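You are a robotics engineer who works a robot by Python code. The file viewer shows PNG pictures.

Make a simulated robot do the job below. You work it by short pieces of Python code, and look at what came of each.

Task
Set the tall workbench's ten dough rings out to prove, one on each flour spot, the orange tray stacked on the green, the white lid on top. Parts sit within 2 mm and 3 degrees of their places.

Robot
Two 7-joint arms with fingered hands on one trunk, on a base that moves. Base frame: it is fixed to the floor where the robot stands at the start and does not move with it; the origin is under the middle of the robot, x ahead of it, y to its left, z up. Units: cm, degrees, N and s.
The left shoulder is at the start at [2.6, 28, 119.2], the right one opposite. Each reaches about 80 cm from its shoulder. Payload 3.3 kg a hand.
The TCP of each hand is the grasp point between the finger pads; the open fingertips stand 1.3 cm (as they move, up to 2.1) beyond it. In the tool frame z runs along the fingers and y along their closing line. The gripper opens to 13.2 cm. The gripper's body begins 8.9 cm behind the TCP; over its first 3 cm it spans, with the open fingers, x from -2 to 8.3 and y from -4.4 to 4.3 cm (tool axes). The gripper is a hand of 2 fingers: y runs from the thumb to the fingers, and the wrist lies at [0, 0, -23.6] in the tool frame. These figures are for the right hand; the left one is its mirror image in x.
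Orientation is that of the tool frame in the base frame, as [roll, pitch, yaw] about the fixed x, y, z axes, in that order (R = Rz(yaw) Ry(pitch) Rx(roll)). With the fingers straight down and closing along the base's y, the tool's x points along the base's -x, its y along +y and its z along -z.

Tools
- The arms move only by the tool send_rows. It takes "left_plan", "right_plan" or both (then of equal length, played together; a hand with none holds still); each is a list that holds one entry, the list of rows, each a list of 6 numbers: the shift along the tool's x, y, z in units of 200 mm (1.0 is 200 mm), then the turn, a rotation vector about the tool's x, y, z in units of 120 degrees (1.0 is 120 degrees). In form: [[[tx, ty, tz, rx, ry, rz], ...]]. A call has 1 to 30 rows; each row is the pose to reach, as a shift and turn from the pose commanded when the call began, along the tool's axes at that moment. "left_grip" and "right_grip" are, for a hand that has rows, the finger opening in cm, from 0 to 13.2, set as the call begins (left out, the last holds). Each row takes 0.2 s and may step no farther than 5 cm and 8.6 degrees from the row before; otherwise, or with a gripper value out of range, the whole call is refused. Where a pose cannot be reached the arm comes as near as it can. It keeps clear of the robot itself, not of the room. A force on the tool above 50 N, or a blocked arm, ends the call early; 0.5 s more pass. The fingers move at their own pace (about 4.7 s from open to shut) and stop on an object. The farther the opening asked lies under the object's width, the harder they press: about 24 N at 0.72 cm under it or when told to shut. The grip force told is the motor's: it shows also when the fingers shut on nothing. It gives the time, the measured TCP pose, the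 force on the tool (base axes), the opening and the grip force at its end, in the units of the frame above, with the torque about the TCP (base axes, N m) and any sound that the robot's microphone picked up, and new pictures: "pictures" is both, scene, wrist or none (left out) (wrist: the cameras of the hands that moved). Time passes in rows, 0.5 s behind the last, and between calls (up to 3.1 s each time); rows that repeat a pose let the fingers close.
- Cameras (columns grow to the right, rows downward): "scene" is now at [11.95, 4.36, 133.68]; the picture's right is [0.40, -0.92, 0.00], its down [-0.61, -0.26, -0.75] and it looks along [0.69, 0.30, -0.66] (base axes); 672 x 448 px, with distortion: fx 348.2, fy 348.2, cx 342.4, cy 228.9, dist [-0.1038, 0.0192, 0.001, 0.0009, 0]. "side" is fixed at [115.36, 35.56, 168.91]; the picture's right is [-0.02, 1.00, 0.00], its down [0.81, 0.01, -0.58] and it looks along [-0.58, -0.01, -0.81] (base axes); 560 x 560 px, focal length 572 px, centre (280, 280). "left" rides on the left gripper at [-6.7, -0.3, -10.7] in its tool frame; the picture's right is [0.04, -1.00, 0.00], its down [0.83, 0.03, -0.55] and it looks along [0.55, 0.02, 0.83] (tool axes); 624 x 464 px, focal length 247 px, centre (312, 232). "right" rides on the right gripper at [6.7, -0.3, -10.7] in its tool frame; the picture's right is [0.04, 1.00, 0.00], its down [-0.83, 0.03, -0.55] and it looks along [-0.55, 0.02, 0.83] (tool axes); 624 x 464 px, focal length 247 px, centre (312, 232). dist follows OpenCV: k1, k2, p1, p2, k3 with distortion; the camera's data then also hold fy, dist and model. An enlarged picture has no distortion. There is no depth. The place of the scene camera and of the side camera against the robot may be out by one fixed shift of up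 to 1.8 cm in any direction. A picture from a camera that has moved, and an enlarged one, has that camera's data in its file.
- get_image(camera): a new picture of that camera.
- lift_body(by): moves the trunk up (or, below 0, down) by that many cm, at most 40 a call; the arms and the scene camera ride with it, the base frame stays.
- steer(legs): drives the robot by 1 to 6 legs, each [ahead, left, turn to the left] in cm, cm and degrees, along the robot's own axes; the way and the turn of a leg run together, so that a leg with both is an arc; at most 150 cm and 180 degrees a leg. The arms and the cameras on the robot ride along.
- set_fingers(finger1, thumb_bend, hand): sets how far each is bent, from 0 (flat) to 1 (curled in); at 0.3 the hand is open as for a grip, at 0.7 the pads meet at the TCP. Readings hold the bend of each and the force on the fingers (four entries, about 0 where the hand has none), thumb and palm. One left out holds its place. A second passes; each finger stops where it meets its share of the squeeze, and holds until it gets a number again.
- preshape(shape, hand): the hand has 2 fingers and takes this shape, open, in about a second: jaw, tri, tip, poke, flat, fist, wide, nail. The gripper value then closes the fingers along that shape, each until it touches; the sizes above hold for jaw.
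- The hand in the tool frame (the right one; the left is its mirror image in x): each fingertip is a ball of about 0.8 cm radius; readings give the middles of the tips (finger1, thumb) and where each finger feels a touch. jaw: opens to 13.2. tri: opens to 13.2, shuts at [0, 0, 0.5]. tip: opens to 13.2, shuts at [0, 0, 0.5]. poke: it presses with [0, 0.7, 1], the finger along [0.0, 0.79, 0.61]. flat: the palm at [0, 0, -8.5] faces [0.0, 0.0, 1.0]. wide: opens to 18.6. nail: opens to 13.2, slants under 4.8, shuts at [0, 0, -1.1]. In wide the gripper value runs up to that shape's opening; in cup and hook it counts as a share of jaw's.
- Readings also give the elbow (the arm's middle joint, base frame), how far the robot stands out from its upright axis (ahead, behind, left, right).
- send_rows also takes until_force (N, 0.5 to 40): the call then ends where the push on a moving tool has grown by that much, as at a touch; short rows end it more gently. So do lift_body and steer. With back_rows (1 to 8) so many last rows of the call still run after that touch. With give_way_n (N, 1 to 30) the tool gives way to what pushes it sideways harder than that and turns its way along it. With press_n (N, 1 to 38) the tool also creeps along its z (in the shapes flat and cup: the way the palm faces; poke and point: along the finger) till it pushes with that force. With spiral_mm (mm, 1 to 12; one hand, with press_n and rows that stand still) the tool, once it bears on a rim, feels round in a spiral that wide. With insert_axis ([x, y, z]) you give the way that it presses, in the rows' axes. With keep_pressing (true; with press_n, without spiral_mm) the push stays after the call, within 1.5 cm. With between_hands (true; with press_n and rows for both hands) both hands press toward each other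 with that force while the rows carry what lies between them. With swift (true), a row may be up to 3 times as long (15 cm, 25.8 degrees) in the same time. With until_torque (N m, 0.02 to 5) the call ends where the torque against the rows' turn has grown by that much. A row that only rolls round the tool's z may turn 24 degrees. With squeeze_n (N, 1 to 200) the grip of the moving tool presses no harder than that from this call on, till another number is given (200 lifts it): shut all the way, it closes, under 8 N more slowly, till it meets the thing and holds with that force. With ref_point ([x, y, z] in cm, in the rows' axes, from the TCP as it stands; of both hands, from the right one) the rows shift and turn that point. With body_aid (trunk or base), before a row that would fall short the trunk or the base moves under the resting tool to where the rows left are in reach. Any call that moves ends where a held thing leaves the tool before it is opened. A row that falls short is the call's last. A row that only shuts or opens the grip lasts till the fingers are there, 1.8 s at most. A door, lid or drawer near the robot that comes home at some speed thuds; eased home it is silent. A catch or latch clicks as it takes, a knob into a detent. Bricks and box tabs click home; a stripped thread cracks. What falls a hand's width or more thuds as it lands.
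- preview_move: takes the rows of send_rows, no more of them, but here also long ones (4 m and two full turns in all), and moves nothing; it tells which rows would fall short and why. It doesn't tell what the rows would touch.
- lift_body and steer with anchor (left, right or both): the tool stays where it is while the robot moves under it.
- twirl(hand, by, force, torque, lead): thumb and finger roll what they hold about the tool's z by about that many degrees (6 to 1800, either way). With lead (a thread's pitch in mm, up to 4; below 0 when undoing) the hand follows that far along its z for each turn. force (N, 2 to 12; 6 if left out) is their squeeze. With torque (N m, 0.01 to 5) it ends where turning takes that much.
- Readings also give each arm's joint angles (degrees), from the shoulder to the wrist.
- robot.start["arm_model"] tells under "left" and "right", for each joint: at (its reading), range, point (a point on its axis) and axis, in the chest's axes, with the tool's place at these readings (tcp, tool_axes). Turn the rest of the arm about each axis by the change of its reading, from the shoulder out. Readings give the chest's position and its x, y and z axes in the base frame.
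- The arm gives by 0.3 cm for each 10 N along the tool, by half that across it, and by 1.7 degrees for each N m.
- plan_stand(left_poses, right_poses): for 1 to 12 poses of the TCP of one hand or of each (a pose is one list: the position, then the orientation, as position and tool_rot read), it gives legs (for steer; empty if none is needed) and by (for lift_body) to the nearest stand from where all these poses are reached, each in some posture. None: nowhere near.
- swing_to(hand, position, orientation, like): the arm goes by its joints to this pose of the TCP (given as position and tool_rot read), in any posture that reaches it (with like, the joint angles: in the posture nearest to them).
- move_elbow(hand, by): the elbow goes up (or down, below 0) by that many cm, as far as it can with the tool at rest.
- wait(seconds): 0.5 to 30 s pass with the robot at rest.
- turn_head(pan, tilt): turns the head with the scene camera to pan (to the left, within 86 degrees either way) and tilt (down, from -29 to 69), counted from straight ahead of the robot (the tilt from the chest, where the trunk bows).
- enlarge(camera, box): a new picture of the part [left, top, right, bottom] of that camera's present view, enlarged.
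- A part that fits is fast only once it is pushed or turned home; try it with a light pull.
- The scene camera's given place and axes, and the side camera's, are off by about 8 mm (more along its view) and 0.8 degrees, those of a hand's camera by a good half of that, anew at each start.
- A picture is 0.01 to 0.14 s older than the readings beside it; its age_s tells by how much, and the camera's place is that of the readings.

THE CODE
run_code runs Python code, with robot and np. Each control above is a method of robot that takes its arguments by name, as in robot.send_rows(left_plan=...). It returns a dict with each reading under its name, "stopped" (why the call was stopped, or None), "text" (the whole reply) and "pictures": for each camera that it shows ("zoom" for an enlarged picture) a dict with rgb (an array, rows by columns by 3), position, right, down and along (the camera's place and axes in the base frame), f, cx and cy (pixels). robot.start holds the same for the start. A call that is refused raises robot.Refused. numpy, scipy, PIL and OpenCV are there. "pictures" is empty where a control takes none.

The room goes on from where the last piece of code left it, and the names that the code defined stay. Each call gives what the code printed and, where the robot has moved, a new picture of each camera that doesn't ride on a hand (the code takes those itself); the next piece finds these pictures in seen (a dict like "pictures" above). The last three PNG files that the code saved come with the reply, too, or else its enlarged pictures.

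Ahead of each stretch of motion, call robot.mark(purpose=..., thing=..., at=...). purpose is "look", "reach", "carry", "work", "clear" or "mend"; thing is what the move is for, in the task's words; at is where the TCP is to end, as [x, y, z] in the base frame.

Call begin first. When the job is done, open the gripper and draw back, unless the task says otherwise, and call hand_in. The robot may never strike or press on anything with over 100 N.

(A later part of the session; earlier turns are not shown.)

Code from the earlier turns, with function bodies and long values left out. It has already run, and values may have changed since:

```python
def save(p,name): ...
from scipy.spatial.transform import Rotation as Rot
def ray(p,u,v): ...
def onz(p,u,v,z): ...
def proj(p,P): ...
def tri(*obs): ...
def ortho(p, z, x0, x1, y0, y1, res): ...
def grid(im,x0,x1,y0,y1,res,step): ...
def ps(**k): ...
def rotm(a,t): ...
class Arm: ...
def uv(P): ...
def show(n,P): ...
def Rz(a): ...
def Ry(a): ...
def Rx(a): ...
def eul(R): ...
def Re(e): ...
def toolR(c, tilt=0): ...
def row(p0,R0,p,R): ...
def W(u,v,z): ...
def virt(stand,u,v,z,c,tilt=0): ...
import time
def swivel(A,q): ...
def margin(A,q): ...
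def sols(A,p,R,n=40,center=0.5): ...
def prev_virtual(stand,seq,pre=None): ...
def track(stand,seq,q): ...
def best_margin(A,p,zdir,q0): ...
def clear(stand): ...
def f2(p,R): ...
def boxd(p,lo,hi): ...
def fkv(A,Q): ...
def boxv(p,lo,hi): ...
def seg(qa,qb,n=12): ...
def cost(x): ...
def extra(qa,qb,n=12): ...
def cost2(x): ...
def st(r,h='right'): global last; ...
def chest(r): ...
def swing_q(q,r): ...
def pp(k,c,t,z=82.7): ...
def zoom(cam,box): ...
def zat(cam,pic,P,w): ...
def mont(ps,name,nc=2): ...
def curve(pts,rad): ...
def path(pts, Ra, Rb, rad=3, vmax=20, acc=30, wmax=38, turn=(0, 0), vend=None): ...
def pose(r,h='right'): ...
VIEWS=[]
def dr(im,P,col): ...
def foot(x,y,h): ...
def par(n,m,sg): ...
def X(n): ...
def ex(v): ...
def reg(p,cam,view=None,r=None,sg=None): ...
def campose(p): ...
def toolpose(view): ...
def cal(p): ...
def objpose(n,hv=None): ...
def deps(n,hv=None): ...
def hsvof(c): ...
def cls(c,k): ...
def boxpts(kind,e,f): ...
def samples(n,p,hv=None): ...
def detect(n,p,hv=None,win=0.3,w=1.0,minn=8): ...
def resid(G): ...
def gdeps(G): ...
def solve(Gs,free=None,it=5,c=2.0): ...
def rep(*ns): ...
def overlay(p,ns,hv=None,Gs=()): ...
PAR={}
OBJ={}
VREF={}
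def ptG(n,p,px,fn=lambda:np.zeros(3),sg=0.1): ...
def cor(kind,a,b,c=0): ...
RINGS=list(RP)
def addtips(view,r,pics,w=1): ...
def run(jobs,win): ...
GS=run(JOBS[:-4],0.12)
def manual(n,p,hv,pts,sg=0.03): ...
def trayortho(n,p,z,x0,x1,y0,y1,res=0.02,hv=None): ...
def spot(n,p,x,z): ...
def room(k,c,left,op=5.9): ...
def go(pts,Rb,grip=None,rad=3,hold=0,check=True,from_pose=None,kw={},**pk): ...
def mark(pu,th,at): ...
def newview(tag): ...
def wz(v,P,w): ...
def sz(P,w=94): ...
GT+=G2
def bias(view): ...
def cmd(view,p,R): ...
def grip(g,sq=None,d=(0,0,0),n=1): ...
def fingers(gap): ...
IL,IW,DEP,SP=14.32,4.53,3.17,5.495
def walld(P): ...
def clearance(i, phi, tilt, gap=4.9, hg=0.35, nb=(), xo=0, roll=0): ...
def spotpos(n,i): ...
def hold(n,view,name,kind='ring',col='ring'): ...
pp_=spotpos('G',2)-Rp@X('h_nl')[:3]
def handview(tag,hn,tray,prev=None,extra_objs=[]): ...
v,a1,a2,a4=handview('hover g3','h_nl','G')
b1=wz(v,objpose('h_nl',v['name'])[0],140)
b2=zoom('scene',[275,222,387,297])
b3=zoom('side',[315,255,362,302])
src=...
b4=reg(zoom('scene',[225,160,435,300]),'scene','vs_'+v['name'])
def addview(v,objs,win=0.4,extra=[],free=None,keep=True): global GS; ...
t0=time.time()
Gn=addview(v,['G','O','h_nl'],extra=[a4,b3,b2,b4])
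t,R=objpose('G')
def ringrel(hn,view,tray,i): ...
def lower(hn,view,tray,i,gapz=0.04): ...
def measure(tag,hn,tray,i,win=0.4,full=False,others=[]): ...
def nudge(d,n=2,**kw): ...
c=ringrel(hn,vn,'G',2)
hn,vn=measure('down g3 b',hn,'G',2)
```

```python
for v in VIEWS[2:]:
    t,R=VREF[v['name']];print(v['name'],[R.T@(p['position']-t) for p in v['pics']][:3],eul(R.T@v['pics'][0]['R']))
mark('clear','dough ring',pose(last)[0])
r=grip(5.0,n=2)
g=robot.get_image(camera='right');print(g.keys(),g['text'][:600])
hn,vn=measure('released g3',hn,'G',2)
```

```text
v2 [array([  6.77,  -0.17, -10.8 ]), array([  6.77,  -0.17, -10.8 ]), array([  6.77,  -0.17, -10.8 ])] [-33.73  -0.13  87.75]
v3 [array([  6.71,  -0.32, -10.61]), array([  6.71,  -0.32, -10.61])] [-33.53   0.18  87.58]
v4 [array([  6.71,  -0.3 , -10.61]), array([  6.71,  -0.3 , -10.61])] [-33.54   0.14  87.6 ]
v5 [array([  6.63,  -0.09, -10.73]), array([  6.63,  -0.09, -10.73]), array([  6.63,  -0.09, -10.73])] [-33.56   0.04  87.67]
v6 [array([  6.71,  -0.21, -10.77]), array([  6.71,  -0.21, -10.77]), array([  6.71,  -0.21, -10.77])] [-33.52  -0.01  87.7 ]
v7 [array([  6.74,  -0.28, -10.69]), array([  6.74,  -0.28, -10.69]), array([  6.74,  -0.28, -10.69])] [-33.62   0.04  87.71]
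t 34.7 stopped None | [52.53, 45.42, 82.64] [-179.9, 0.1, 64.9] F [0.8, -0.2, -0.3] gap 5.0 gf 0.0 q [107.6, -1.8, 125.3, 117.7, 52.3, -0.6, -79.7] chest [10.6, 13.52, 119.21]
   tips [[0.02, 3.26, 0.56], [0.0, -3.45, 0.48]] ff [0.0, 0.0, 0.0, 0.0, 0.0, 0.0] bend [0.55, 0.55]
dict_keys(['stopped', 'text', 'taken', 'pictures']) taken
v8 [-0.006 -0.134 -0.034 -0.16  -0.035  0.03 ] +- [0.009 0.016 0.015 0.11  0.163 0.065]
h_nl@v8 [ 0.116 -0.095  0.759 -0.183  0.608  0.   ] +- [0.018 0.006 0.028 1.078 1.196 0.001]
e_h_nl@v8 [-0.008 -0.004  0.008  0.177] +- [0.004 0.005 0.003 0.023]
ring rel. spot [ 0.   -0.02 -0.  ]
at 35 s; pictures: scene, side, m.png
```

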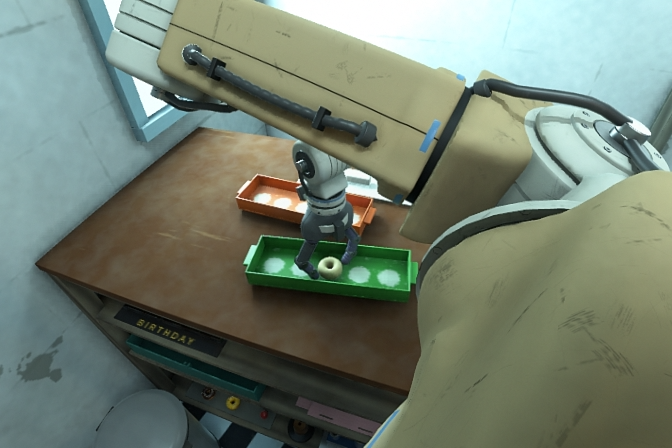

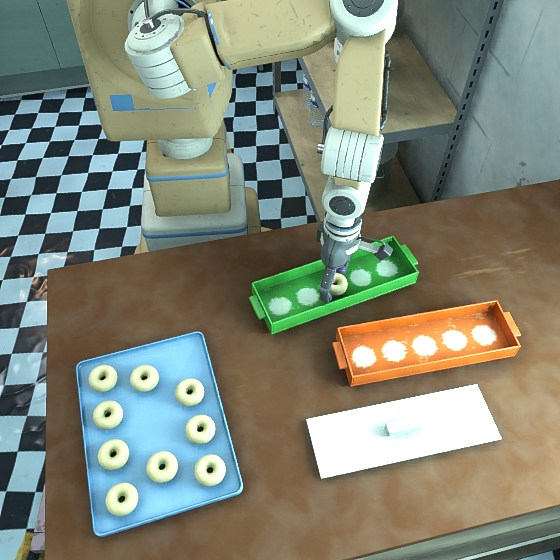

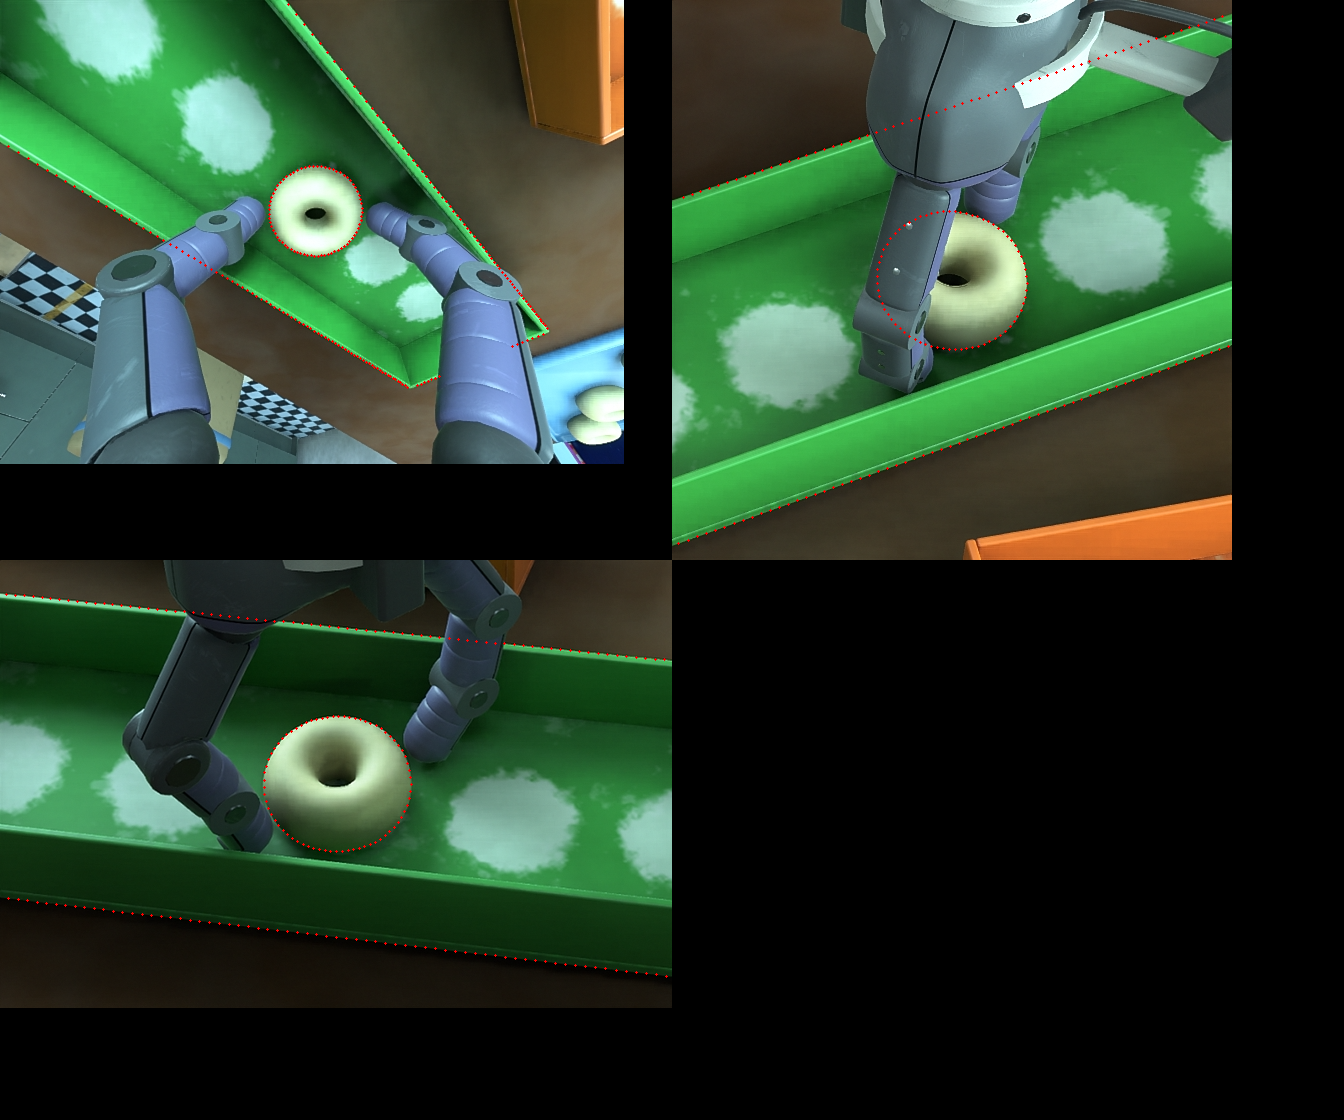

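```python
MP=np.array([6.7,-0.3,-10.7]);MR=Re([-33.55,0.05,87.67])
def fixref(v,n):
    p=v['pics'][0];R=p['R']@MR.T;VREF[n]=(p['position']-R@MP,R)
for i,v in enumerate(VIEWS):v['name']='v%d'%i;fixref(v,v['name'])
_nv=newview
def newview(tag):
    v=_nv(tag);fixref(v,v['name']);return v
solve(GS+GT,c=5);solve(GS+GT)
rep('cam_side','cam_right','v1','v2','v3','v4','v5','zr','ztray','ring','tray','G','h_nl','f_v1','t_v1','f_v2','t_v2')
LEFT=[k for k in RINGS if k!='nl']
GP=np.array([0.02,-0.05,0.44])
def pickpose(k,c,tilt,hg=0.35):
    R=toolR(c,tilt);return objpose(k)[0]+[0,0,hg]-R@GP,R
def approach(k,c,tilt,hg=0.35,via=[],zc=88.3,hov=2.6):
    pg,Rg=pickpose(k,c,tilt,hg);p0,R0=pose(last);mark('reach','dough ring',pg)
    r=go([np.r_[p0[:2],zc]]+via+[np.r_[pg[:2],zc],pg+[0,0,hov]],Rg,rad=[(3.2,6)]+[10]*len(via)+[(7,4)],turn=(3.5,0.5))
    v=newview('hover '+k);n=v['name'];wz(v,objpose(k)[0],220);wz(v,objpose(k)[0],400)
    addview(v,LEFT,0.5,free={n},keep=False);rep(n)
    t,R=toolpose(n);print('hand rel. pick pose',t-pg,np.degrees(Rot.from_matrix(R@Rg.T).as_rotvec()))
    mont([overlay(p,LEFT,n) for p in v['pics'][:2]],'h.png',2)
    return pg,Rg,n
def descend(k,pg,Rg,n):
    r=go([pg],Rg,grip=5.8,from_pose=toolpose(n),vmax=5,acc=7,vend=12)
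    v=newview('at '+k);n2=v['name'];X(n2)[:]=X(n);wz(v,objpose(k)[0],220);addview(v,LEFT,0.4,free={n2},keep=False)
    t,R=toolpose(n2);e=R.T@(pg-t);print('to go, tool axes',e)
    mont([overlay(p,LEFT,n2) for p in v['pics'][:2]],'d.png',2)
    return e,n2
pg,Rg,n=approach('nm',-26,12,hg=0.45)
```

```text
cam_side [ 0.309 -0.125  1.831  0.448  0.193  0.337] +- [0.17  0.123 0.281 0.059 0.101 0.125]
cam_right [-0.26   0.216  0.809  0.376  0.293 -0.134] +- [0.036 0.032 0.048 0.09  0.116 0.131]
v1 [ 0.171 -0.06  -0.035 -0.169  0.098  0.106] +- [0.056 0.057 0.055 0.092 0.09  0.086]
v2 [-0.053  0.059 -0.045  0.063  0.024 -0.033] +- [0.056 0.056 0.05  0.098 0.101 0.089]
v3 [-0.042 -0.026  0.032  0.055 -0.083  0.006] +- [0.055 0.056 0.053 0.103 0.111 0.091]
v4 [-0.047 -0.011  0.031  0.056 -0.138 -0.074] +- [0.055 0.056 0.055 0.11  0.121 0.095]
v5 [-0.022  0.012  0.033 -0.137 -0.112 -0.013] +- [0.087 0.089 0.054 0.106 0.106 0.095]
zr [81.428] +- [0.071]
ztray [83.968] +- [0.071]
ring [1.419 0.899 1.085] +- [0.012 0.01  0.01 ]
tray [14.551  4.782  3.383] +- [0.045 0.015 0.017]
G [ 52.555  45.386 113.083] +- [0.093 0.087 0.154]
h_nl [ 0.097 -0.018  0.683 -0.282  1.231  0.   ] +- [0.03  0.023 0.048 1.043 1.326 0.001]
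f_v1 [-0.019  7.37   0.473 -0.    -0.     0.   ] +- [0.031 0.033 0.036 0.001 0.001 0.001]
t_v1 [ 0.01  -7.432  0.506  0.    -0.     0.   ] +- [0.03  0.031 0.036 0.001 0.001 0.001]
f_v2 [-0.026  3.793  0.571 -0.    -0.     0.   ] +- [0.027 0.027 0.034 0.001 0.001 0.001]
t_v2 [-0.002 -3.826  0.528  0.    -0.     0.   ] +- [0.027 0.027 0.035 0.001 0.001 0.001]
t 38.1 stopped None | [71.84, 13.0, 84.78] [-180.0, -12.0, 64.4] F [-0.6, -0.5, 0.4] gap 5.0 gf 0.1 q [140.7, 72.1, 69.1, 111.5, 71.4, -1.9, -155.7] chest [10.71, 13.47, 119.04]
   rows 15 err [ 0.17  0.12 -0.12] tips [[0.02, 3.26, 0.56], [0.0, -3.45, 0.48]] ff [0.1, 0.0, 0.1, 0.0, 0.0, 0.1]
v9 [-0.122 -0.026  0.078  0.059  0.531 -0.004] +- [0.006 0.008 0.012 0.095 0.058 0.026]
hand rel. pick pose [0.21 0.   2.55] [0.14 0.51 0.33]
at 38 s; pictures: scene, side, h.png
```

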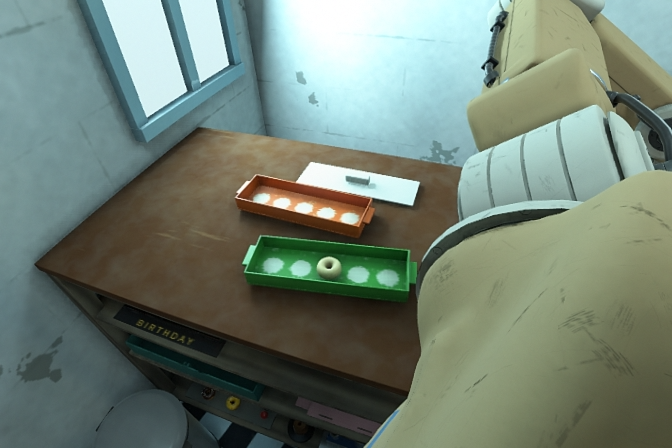

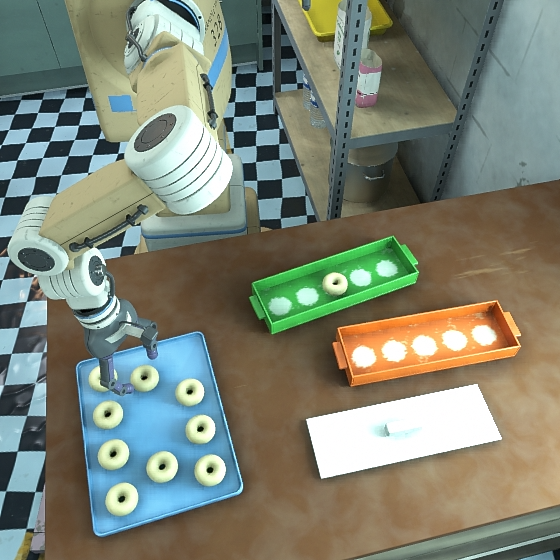

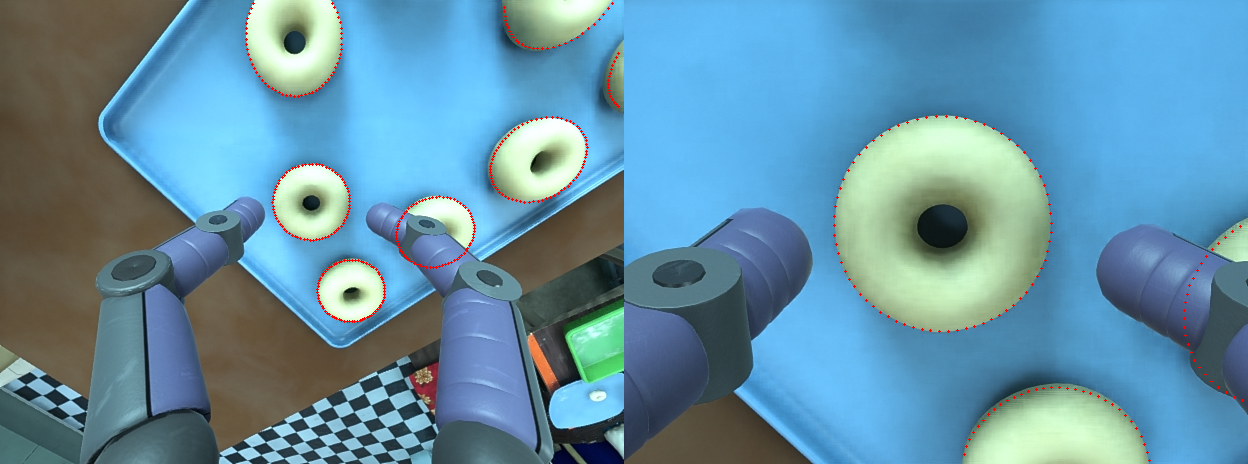

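```python
CK=[0]
def check(tray,idx,scene=True,update=True,name='k.png',six=False):
    CK[0]+=1;k=CK[0];nt='%s#%d'%(tray.split('#')[0],k);OBJ[nt]=dict(OBJ[tray]);par(nt,X(tray),1.0)
    t,R=objpose(tray);pics=[sz(t+R@[x,0,-1.5]) for x in(-8.5,0,8.5)];free={nt}
    if scene:
        vn='vs_k%d'%k;sc=reg(robot.get_image(camera='scene')['pictures']['scene'],'scene',vn,sg=[.2]*3+[.3]*3);X(vn)[:]=X('vs3');PAR[vn]['m'][:]=X('vs3');free.add(vn)
        pics+=[reg(zat('scene',cal(sc),t+R@[x,0,-1.5],112),'scene',vn) for x in(-7,7)]
    names=[]
    for i in idx:
        n='%s.%d'%(nt,i);OBJ[n]=dict(kind='ring',col='ring',parent=nt);par(n,[(i-2)*5.52/14.633*X('tray')[0],0],1);par('e_'+n,[0,0,0,0.14],[.02,.02,.02,.005]);names.append(n);free|={n,'e_'+n}
    jobs=[(n,p,None,0.3 if p['cam']=='scene' else 1) for p in pics for n in [nt]+names]
    G_=run(jobs,0.5);solve(G_,free=free,c=10);G_=run(jobs,0.12);solve(G_,free=free)
    print(nt,X(nt),'moved',X(nt)-X(tray))
    for n in names:print('  ',n,'offset mm',10*(X(n)-PAR[n]['m']),'strain',X('e_'+n)[:3])
    mont([overlay(p,[nt]+names) for p in pics[:3]],name,3)
    return nt
Gc=check('G',[2])
e,n=descend('nm',pg,Rg,n)
```

```text
G#1 [ 52.56  45.38 113.07] moved [ 0.   -0.01 -0.01]
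   G#1.2 offset mm [0.21 0.03] strain [ 0.    0.01 -0.  ]
t 39.7 stopped None | [71.63, 12.91, 82.42] [179.2, -12.1, 64.0] F [-0.5, 0.3, -0.3] gap 5.77 gf 0.0 q [141.6, 74.3, 73.2, 110.7, 66.6, -5.2, -155.9] chest [10.7, 13.47, 119.04]
   rows 6 err [-0.04  0.03  0.12] tips [[-0.02, 3.71, 0.71], [-0.03, -3.75, 0.53]] ff [0.0, 0.0, 0.0, 0.0, 0.0, 0.0]
to go, tool axes [-0.07 -0.04  0.07]
at 40 s; pictures: scene, side, k.png, d.png
```

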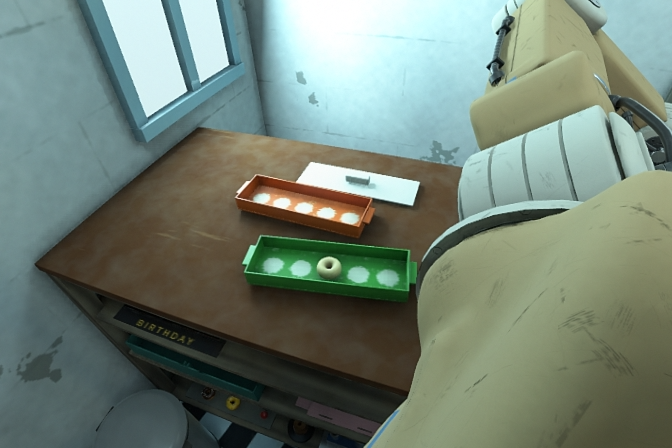

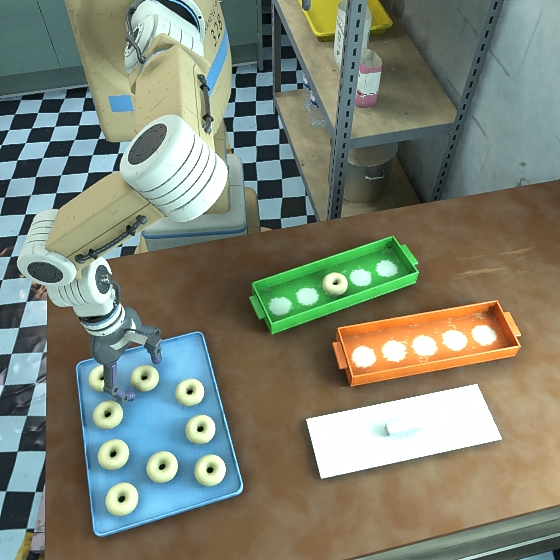

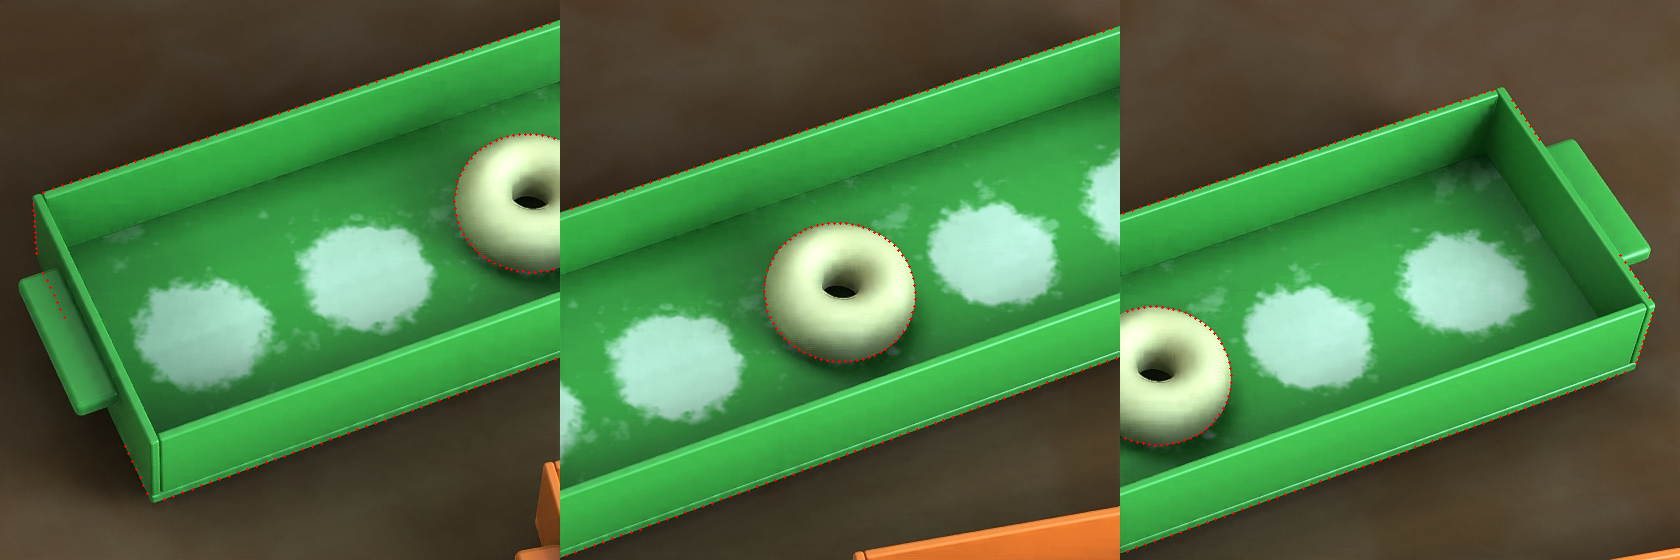

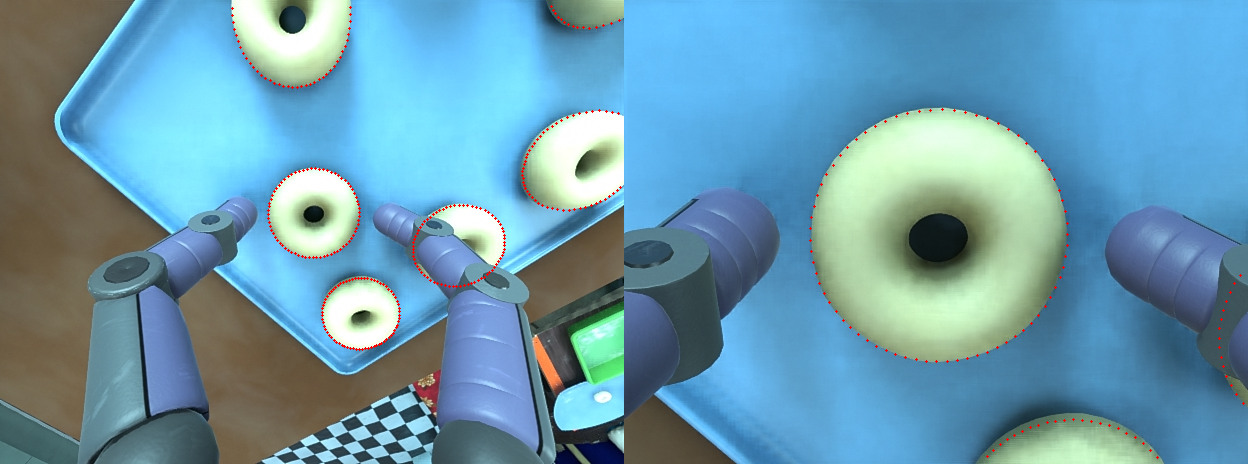

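```python
src=src.replace("    if k=='green':","    if k=='ringb':return ((c[...,1]>c[...,2]-2)&(H>38)&(S<0.5)&(Vv>0.25))|(c.min(-1)>245)\n    if k=='green':");exec(src)
for k in RINGS:OBJ[k]['col']='ringb'
X('ring')[2]=1.22;PAR['ring']['m'][2]=1.22
X('e_h_nl')[3]=0.02
jobs=[(G['n'],G['p'],G['hv'],0.5 if G['p']['cam']=='scene' else 1) for G in GS]
for w_ in(0.2,0.12):GS=run(jobs,w_);solve(GS+GT,it=4)
rep('cam_side','cam_right','v1','v2','v3','v4','v5','zr','ztray','zlid','ring','tray','G','O','L','h_nl','e_h_nl')
print('side',np.median([np.median(resid(G)) for G in GS if G['n'] in RINGS and G['p']['cam']=='side']),'wrist',np.median([np.median(resid(G)) for G in GS if G['n'] in RINGS and G['p']['cam']=='right']),'scene',np.median([np.median(resid(G)) for G in GS if G['n'] in RINGS and G['p']['cam']=='scene']))
addview(VIEWS[-1],LEFT,0.4,free={n},keep=False);rep(n)
pg,Rg=pickpose('nm',-26,12,0.45);t,R=toolpose(n);e=R.T@(pg-t);print(e)
def close(k,e,n):
    r=grip(3.9,3,d=np.clip(e,-.25,.25),n=4);print('   touch',r.get('right_touch'))
    LEFT.remove(k);t,R=toolpose(n);to,Ro=objpose(k);hn='h_'+k
    OBJ[hn]=dict(kind='ring',col='ring',parent='hand',R0=R.T@Ro);par(hn,np.r_[R.T@(to-t)-np.clip(e,-.25,.25),0,0,0],.2);par('e_'+hn,[-.04,-.04,0,0],.05);return hn
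hn=close('nm',e,n)
```

```text
cam_side [ 0.319 -0.374  1.708  0.303  0.198  0.31 ] +- [0.167 0.118 0.281 0.055 0.1   0.125]
cam_right [-0.258  0.191  0.804  0.249  0.282 -0.141] +- [0.036 0.032 0.048 0.09  0.116 0.131]
v1 [ 0.158 -0.048 -0.022 -0.141 -0.013  0.086] +- [0.056 0.057 0.055 0.092 0.09  0.086]
v2 [-0.047  0.054 -0.035  0.022  0.025 -0.033] +- [0.055 0.056 0.05  0.097 0.1   0.089]
v3 [-0.033 -0.046  0.048  0.116  0.033 -0.007] +- [0.055 0.056 0.053 0.104 0.117 0.092]
v4 [-0.037 -0.038  0.053  0.08   0.075 -0.036] +- [0.055 0.056 0.055 0.11  0.124 0.094]
v5 [-0.026  0.049  0.011 -0.084 -0.105 -0.016] +- [0.087 0.089 0.054 0.105 0.106 0.095]
zr [81.326] +- [0.071]
ztray [83.942] +- [0.071]
zlid [80.833] +- [0.076]
ring [1.436 0.891 1.247] +- [0.012 0.01  0.01 ]
tray [14.577  4.788  3.386] +- [0.045 0.015 0.017]
G [ 52.549  45.415 113.069] +- [0.093 0.087 0.154]
O [ 64.875  60.389 101.762] +- [0.115 0.119 0.154]
L [ 79.817  54.958 102.598] +- [0.11  0.114 0.154]
h_nl [ 0.091 -0.023  0.693 -0.165 -0.022  0.   ] +- [0.03  0.023 0.048 1.138 1.447 0.001]
e_h_nl [-0.072 -0.049  0.065  0.029] +- [0.004 0.004 0.002 0.02 ]
side -0.00018722272153348657 wrist -0.00029223034655960847 scene -0.009964900385553487
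v10 [-0.155  0.089 -0.026 -0.085  0.14  -0.1  ] +- [0.005 0.006 0.012 0.096 0.075 0.032]
[-0.09 -0.05  0.17]
t 40.8 stopped None | [71.63, 12.85, 82.17] [179.2, -12.0, 63.9] F [0.4, 0.4, -0.2] gap 4.33 gf 3.1 q [141.7, 74.5, 73.5, 110.8, 66.3, -5.5, -156.1] chest [10.71, 13.48, 119.04]
   tips [[0.01, 2.86, 0.54], [0.1, -2.93, 0.36]] ff [2.2, 0.0, 0.0, 0.1, 2.2, 0.0] bend [0.58, 0.57]
   touch [[-0.07, 2.19, 0.5], [0.11, -2.15, 0.49]]
at 41 s; pictures: scene, side
```

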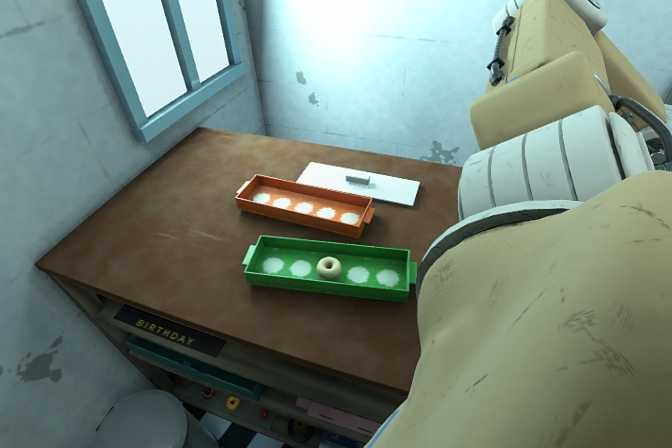

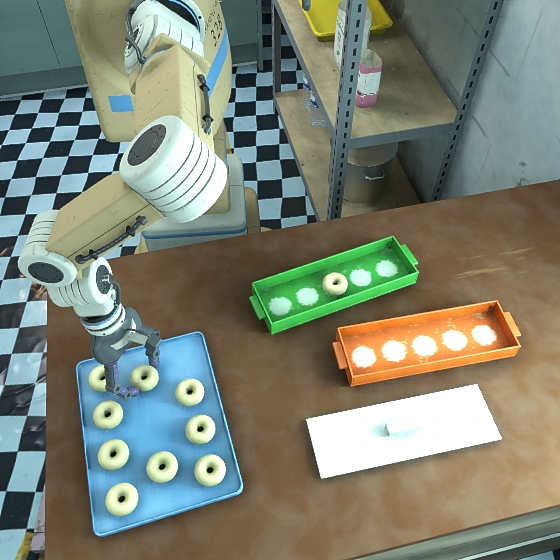

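```python
def check(tray,idx,scene=True,name='k.png'):
    CK[0]+=1;k=CK[0];nt='%s#%d'%(tray.split('#')[0],k);OBJ[nt]=dict(OBJ[tray]);par(nt,X(tray),1.0)
    t,R=objpose(tray);pics=[sz(t+R@[x,0,-1.5]) for x in(-8.5,0,8.5)];free={nt}
    if scene:
        vn='vs_k%d'%k;sc=reg(robot.get_image(camera='scene')['pictures']['scene'],'scene',vn,sg=[.2]*3+[.3]*3);X(vn)[:]=X('vs3');PAR[vn]['m'][:]=X('vs3');free.add(vn)
        pics+=[reg(zat('scene',cal(sc),t+R@[x,0,-1.5],112),'scene',vn) for x in(-7,7)]
    names=[]
    for i in idx:
        n='%s.%d'%(nt,i);OBJ[n]=dict(kind='ring',col='ringo' if OBJ[tray]['col']=='orange' else 'ring',parent=nt);par(n,[(i-2)*5.52/14.633*X('tray')[0],0],1);par('e_'+n,[0,0,0,0],[.02,.02,.02,.005]);names.append(n);free|={n,'e_'+n}
    jobs=[(n,p,None,0.3 if p['cam']=='scene' else 1) for p in pics for n in [nt]+names]
    G_=run(jobs,0.5);solve(G_,free=free,c=10);G_=run(jobs,0.12);solve(G_,free=free)
    print(nt,X(nt),'moved',X(nt)-X(tray))
    for n in names:print('  ',n,'offset mm',10*(X(n)-PAR[n]['m']),'strain',X('e_'+n)[:3])
    mont([overlay(p,[nt]+names) for p in pics[:3]],name,3)
    return nt
SH=np.array([39.0,17.5])
def bow(a,b,z,rmin):
    m=(np.array(a[:2])+b[:2])/2;d=np.linalg.norm(m-SH)
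    return [np.r_[SH+(m-SH)/d*(rmin+2),z]] if d<rmin else []
def carry(hn,tray,i,phi,hov,zc=89,rmin=33):
    Rring=OBJ[hn]['R0'];Rp=Rring.T      # tool orientation with the ring level
    c_now=np.degrees(np.arctan2(Rp[1,1],Rp[0,1]));Rp=Rz(X(tray)[-1]-90+phi-c_now)@Rp
    pp_=spotpos(tray,i)-Rp@X(hn)[:3];p0,R0=pose(last);mark('carry','dough ring',pp_);via=bow(p0,pp_,zc,rmin)
    go([np.r_[p0[:2],zc]]+via+[np.r_[pp_[:2],zc],pp_+[0,0,hov]],Rp,rad=[(4,6)]+[10]*len(via)+[(6,3.2)],turn=(3,3))
    if OBJ[tray]['col']=='orange':OBJ[hn]['col']='ringo'
    return measure('hover',hn,tray,i)
def actual_clear(vn,tray,hn,i,gap):
    t,R=toolpose(vn);tt,Rt=objpose(tray);ax,cyl=fingers(gap);c=ringrel(hn,vn,tray,i)
    f=lambda P:(P@R.T+t-tt)@Rt+[0,0,DEP]-c
    return np.round([walld(f(ax)).min()-0.8,walld(f(cyl)).min()],2)
hn,vn=carry(hn,'G',4,-39,1.6)
print(actual_clear(vn,'G',hn,4,4.0),actual_clear(vn,'G',hn,4,4.75),eul(objpose(hn,vn)[1]))
```

```text
t 45.1 stopped None | [47.95, 55.37, 84.64] [179.9, -12.0, 74.0] F [0.4, 0.1, 0.2] gap 4.14 gf 3.2 q [115.0, -10.1, 136.3, 112.9, 40.1, -4.8, -74.4] chest [10.5, 13.63, 119.19]
   rows 19 err [-0.31 -0.04  0.29] tips [[0.02, 2.71, 0.42], [0.1, -2.93, 0.36]] ff [1.4, 0.0, 0.0, 0.0, 1.4, 0.0]
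v11 [ 0.149  0.076 -0.165 -0.068 -0.038  0.034] +- [0.01  0.008 0.017 0.118 0.17  0.05 ]
h_nm@v11 [-0.086 -0.05   0.798  0.129 -1.059  0.   ] +- [0.011 0.006 0.019 0.884 1.156 0.001]
e_h_nm@v11 [-0.073 -0.005  0.024  0.014] +- [0.003 0.003 0.002 0.019]
ring rel. spot [0.01 0.29 2.  ]
[0.52 0.2 ] [0.36 0.08] [ 0.33 -0.7  10.16]
at 45 s; pictures: scene, side, m.png
```

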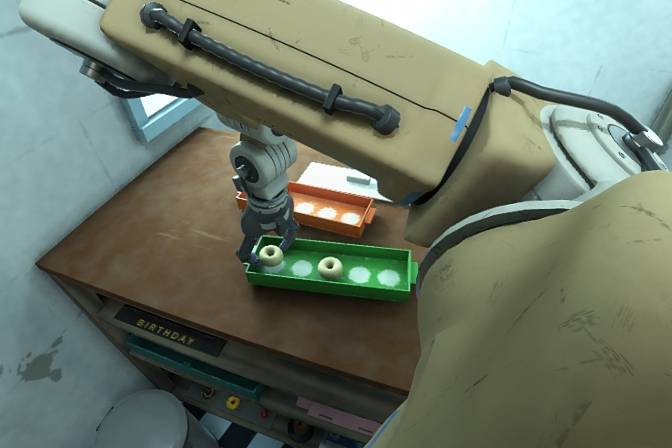

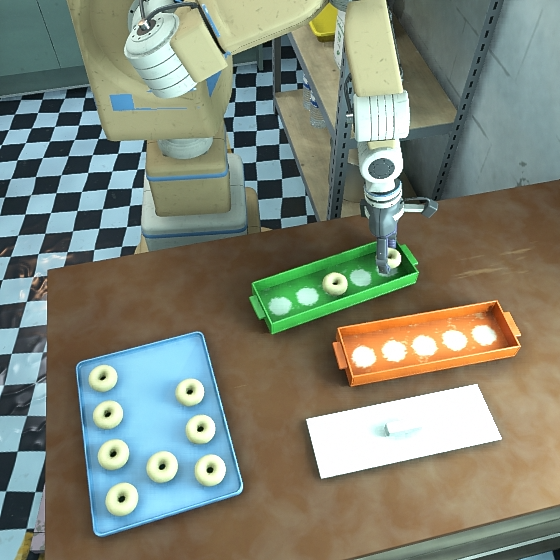

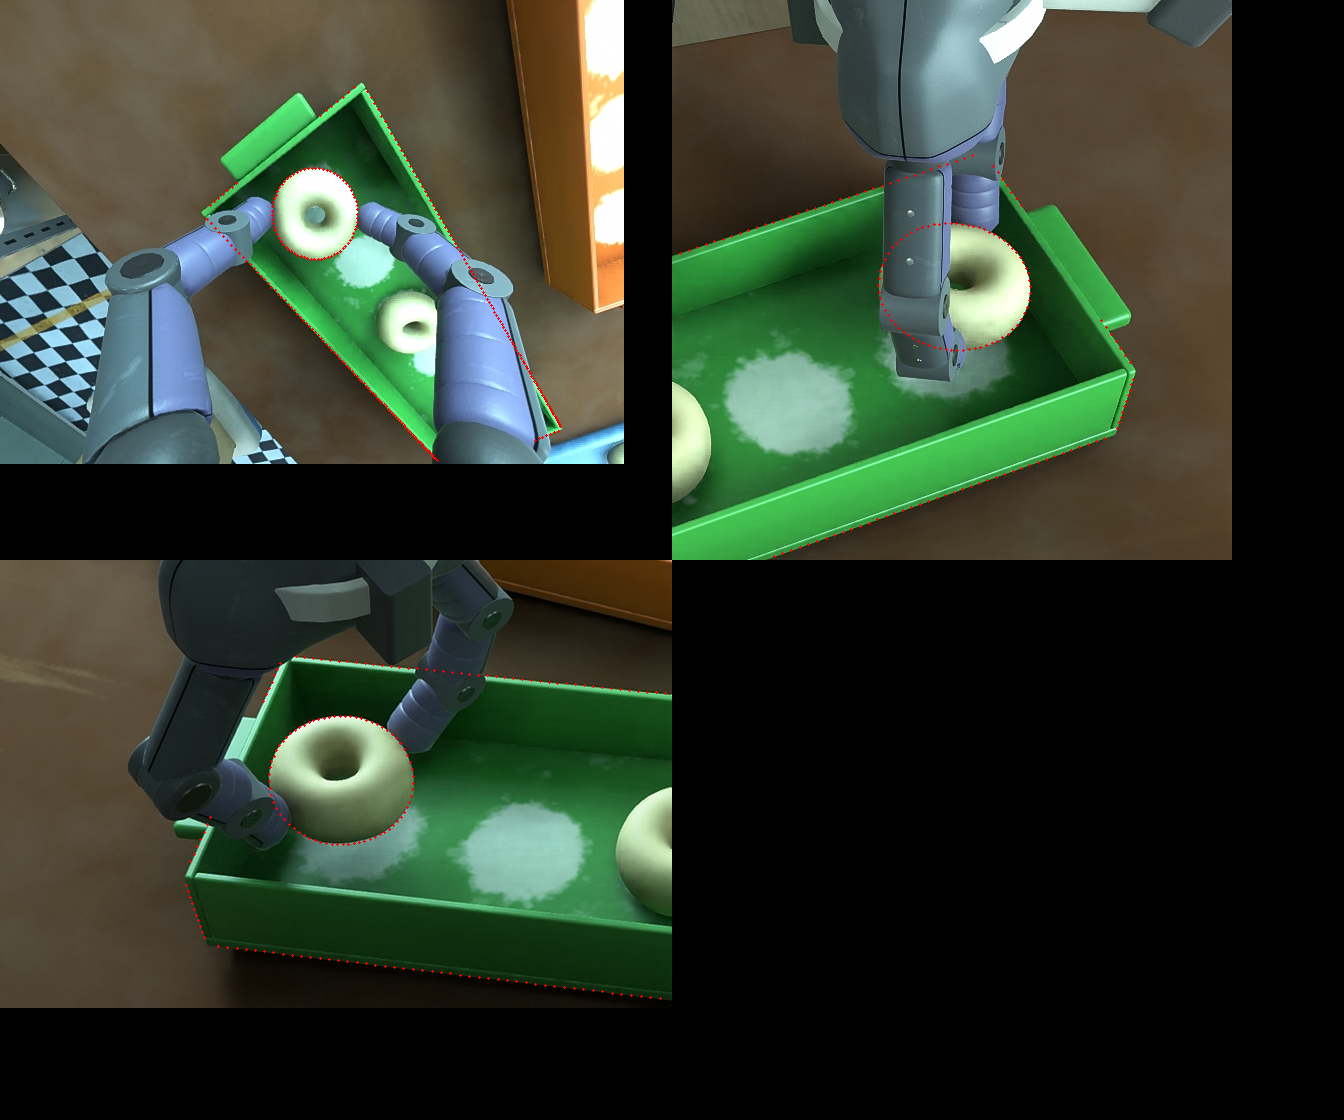

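```python
r=lower(hn,vn,'G',4,gapz=0.06)
hn,vn=measure('down',hn,'G',4);print(r.get('right_touch'))
```

```text
rel [0.01 0.29 2.  ] move [ 0.28  0.1  -1.94]
t 46.7 stopped None | [48.27, 55.31, 82.66] [179.9, -12.1, 74.0] F [-0.6, 0.0, 1.2] gap 3.89 gf 2.2 q [110.0, -10.5, 134.1, 111.0, 42.5, -7.8, -73.0] chest [10.49, 13.63, 119.14]
   rows 6 err [ 0.04 -0.16 -0.04] tips [[0.02, 2.71, 0.42], [0.03, -2.67, 0.46]] ff [2.2, 0.0, 0.0, 0.0, 2.6, 0.0]
v12 [-0.014  0.008 -0.025 -0.077 -0.049  0.021] +- [0.007 0.008 0.014 0.125 0.186 0.046]
h_nm@v12 [-0.076  0.009  0.784 -0.213 -0.711  0.   ] +- [0.011 0.006 0.019 0.917 1.256 0.001]
e_h_nm@v12 [-0.085 -0.006  0.027  0.02 ] +- [0.004 0.003 0.002 0.019]
ring rel. spot [-0.29 -0.05  0.01]
[[-0.16, 2.12, 0.57], [0.12, -2.08, 0.49]]
at 47 s; pictures: scene, side, m.png
```

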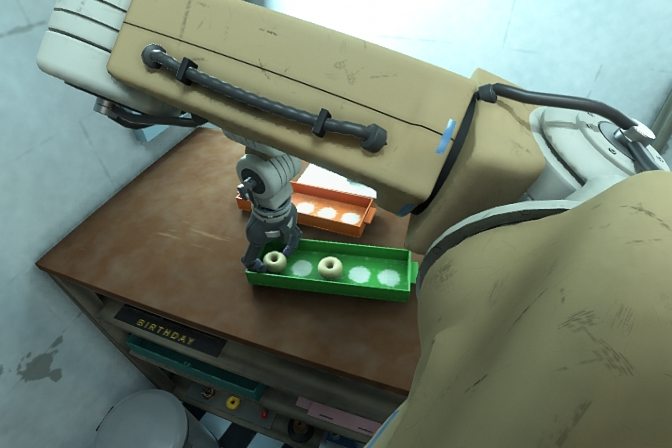

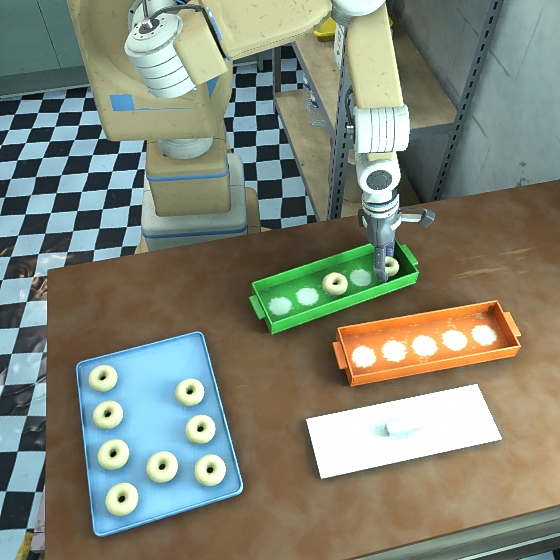

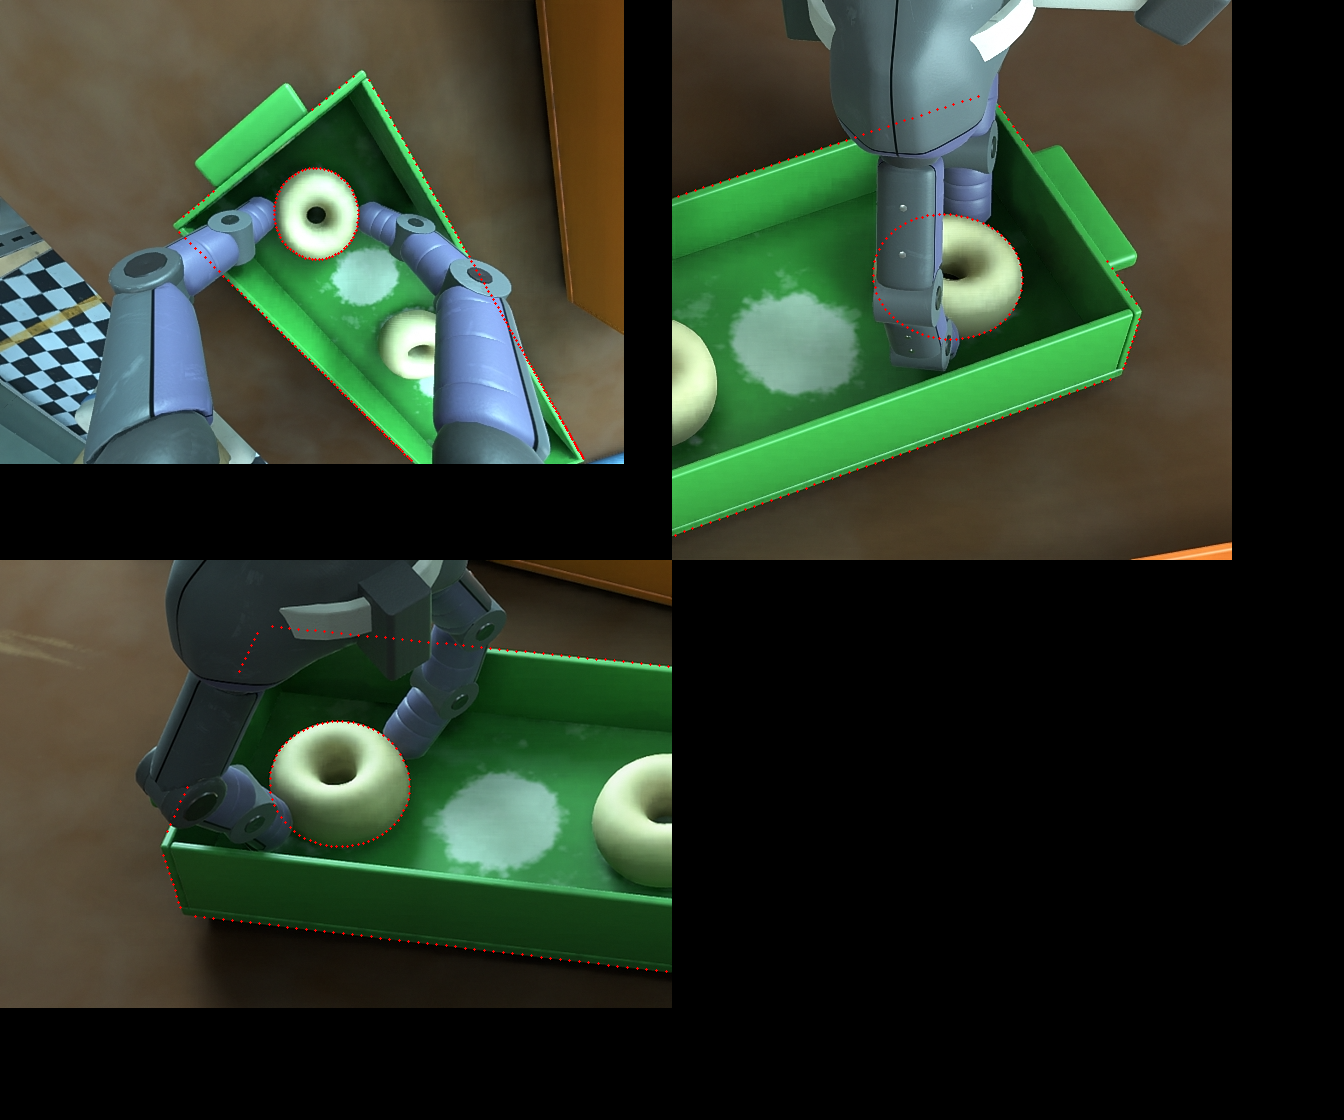

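```python
hn,vn=measure('down',hn,'G',4)
c=ringrel(hn,vn,'G',4)
r=nudge(-objpose('G')[1]@(c-[0,0,0.03]),n=3)
hn,vn=measure('down',hn,'G',4)
```

```text
v13 [-0.013  0.007 -0.026 -0.084 -0.054  0.019] +- [0.007 0.008 0.014 0.125 0.186 0.046]
h_nm@v13 [-0.077  0.008  0.785 -0.001 -0.558  0.   ] +- [0.011 0.007 0.019 0.893 1.269 0.001]
e_h_nm@v13 [-0.085 -0.006  0.027  0.024] +- [0.004 0.003 0.002 0.02 ]
ring rel. spot [-0.29 -0.05  0.  ]
t 47.8 stopped None | [48.1, 55.64, 82.66] [179.8, -12.1, 74.0] F [-0.1, -1.0, 1.0] gap 3.89 gf 0.4 q [109.8, -10.6, 134.2, 110.0, 42.4, -7.2, -72.2] chest [10.5, 13.64, 119.14]
   tips [[0.0, 2.79, 0.6], [-0.01, -2.79, 0.44]] ff [1.1, 0.0, 0.0, 0.0, 0.9, 0.1]
v14 [ 0.089  0.088 -0.015 -0.065 -0.049 -0.076] +- [0.007 0.008 0.015 0.128 0.187 0.046]
h_nm@v14 [-0.088  0.015  0.731  0.258 -0.87   0.   ] +- [0.011 0.007 0.02  0.911 1.287 0.001]
e_h_nm@v14 [-0.076 -0.004  0.025  0.026] +- [0.004 0.003 0.002 0.02 ]
ring rel. spot [ 0.1  -0.12 -0.01]
at 48 s; pictures: scene, side, m.png
```

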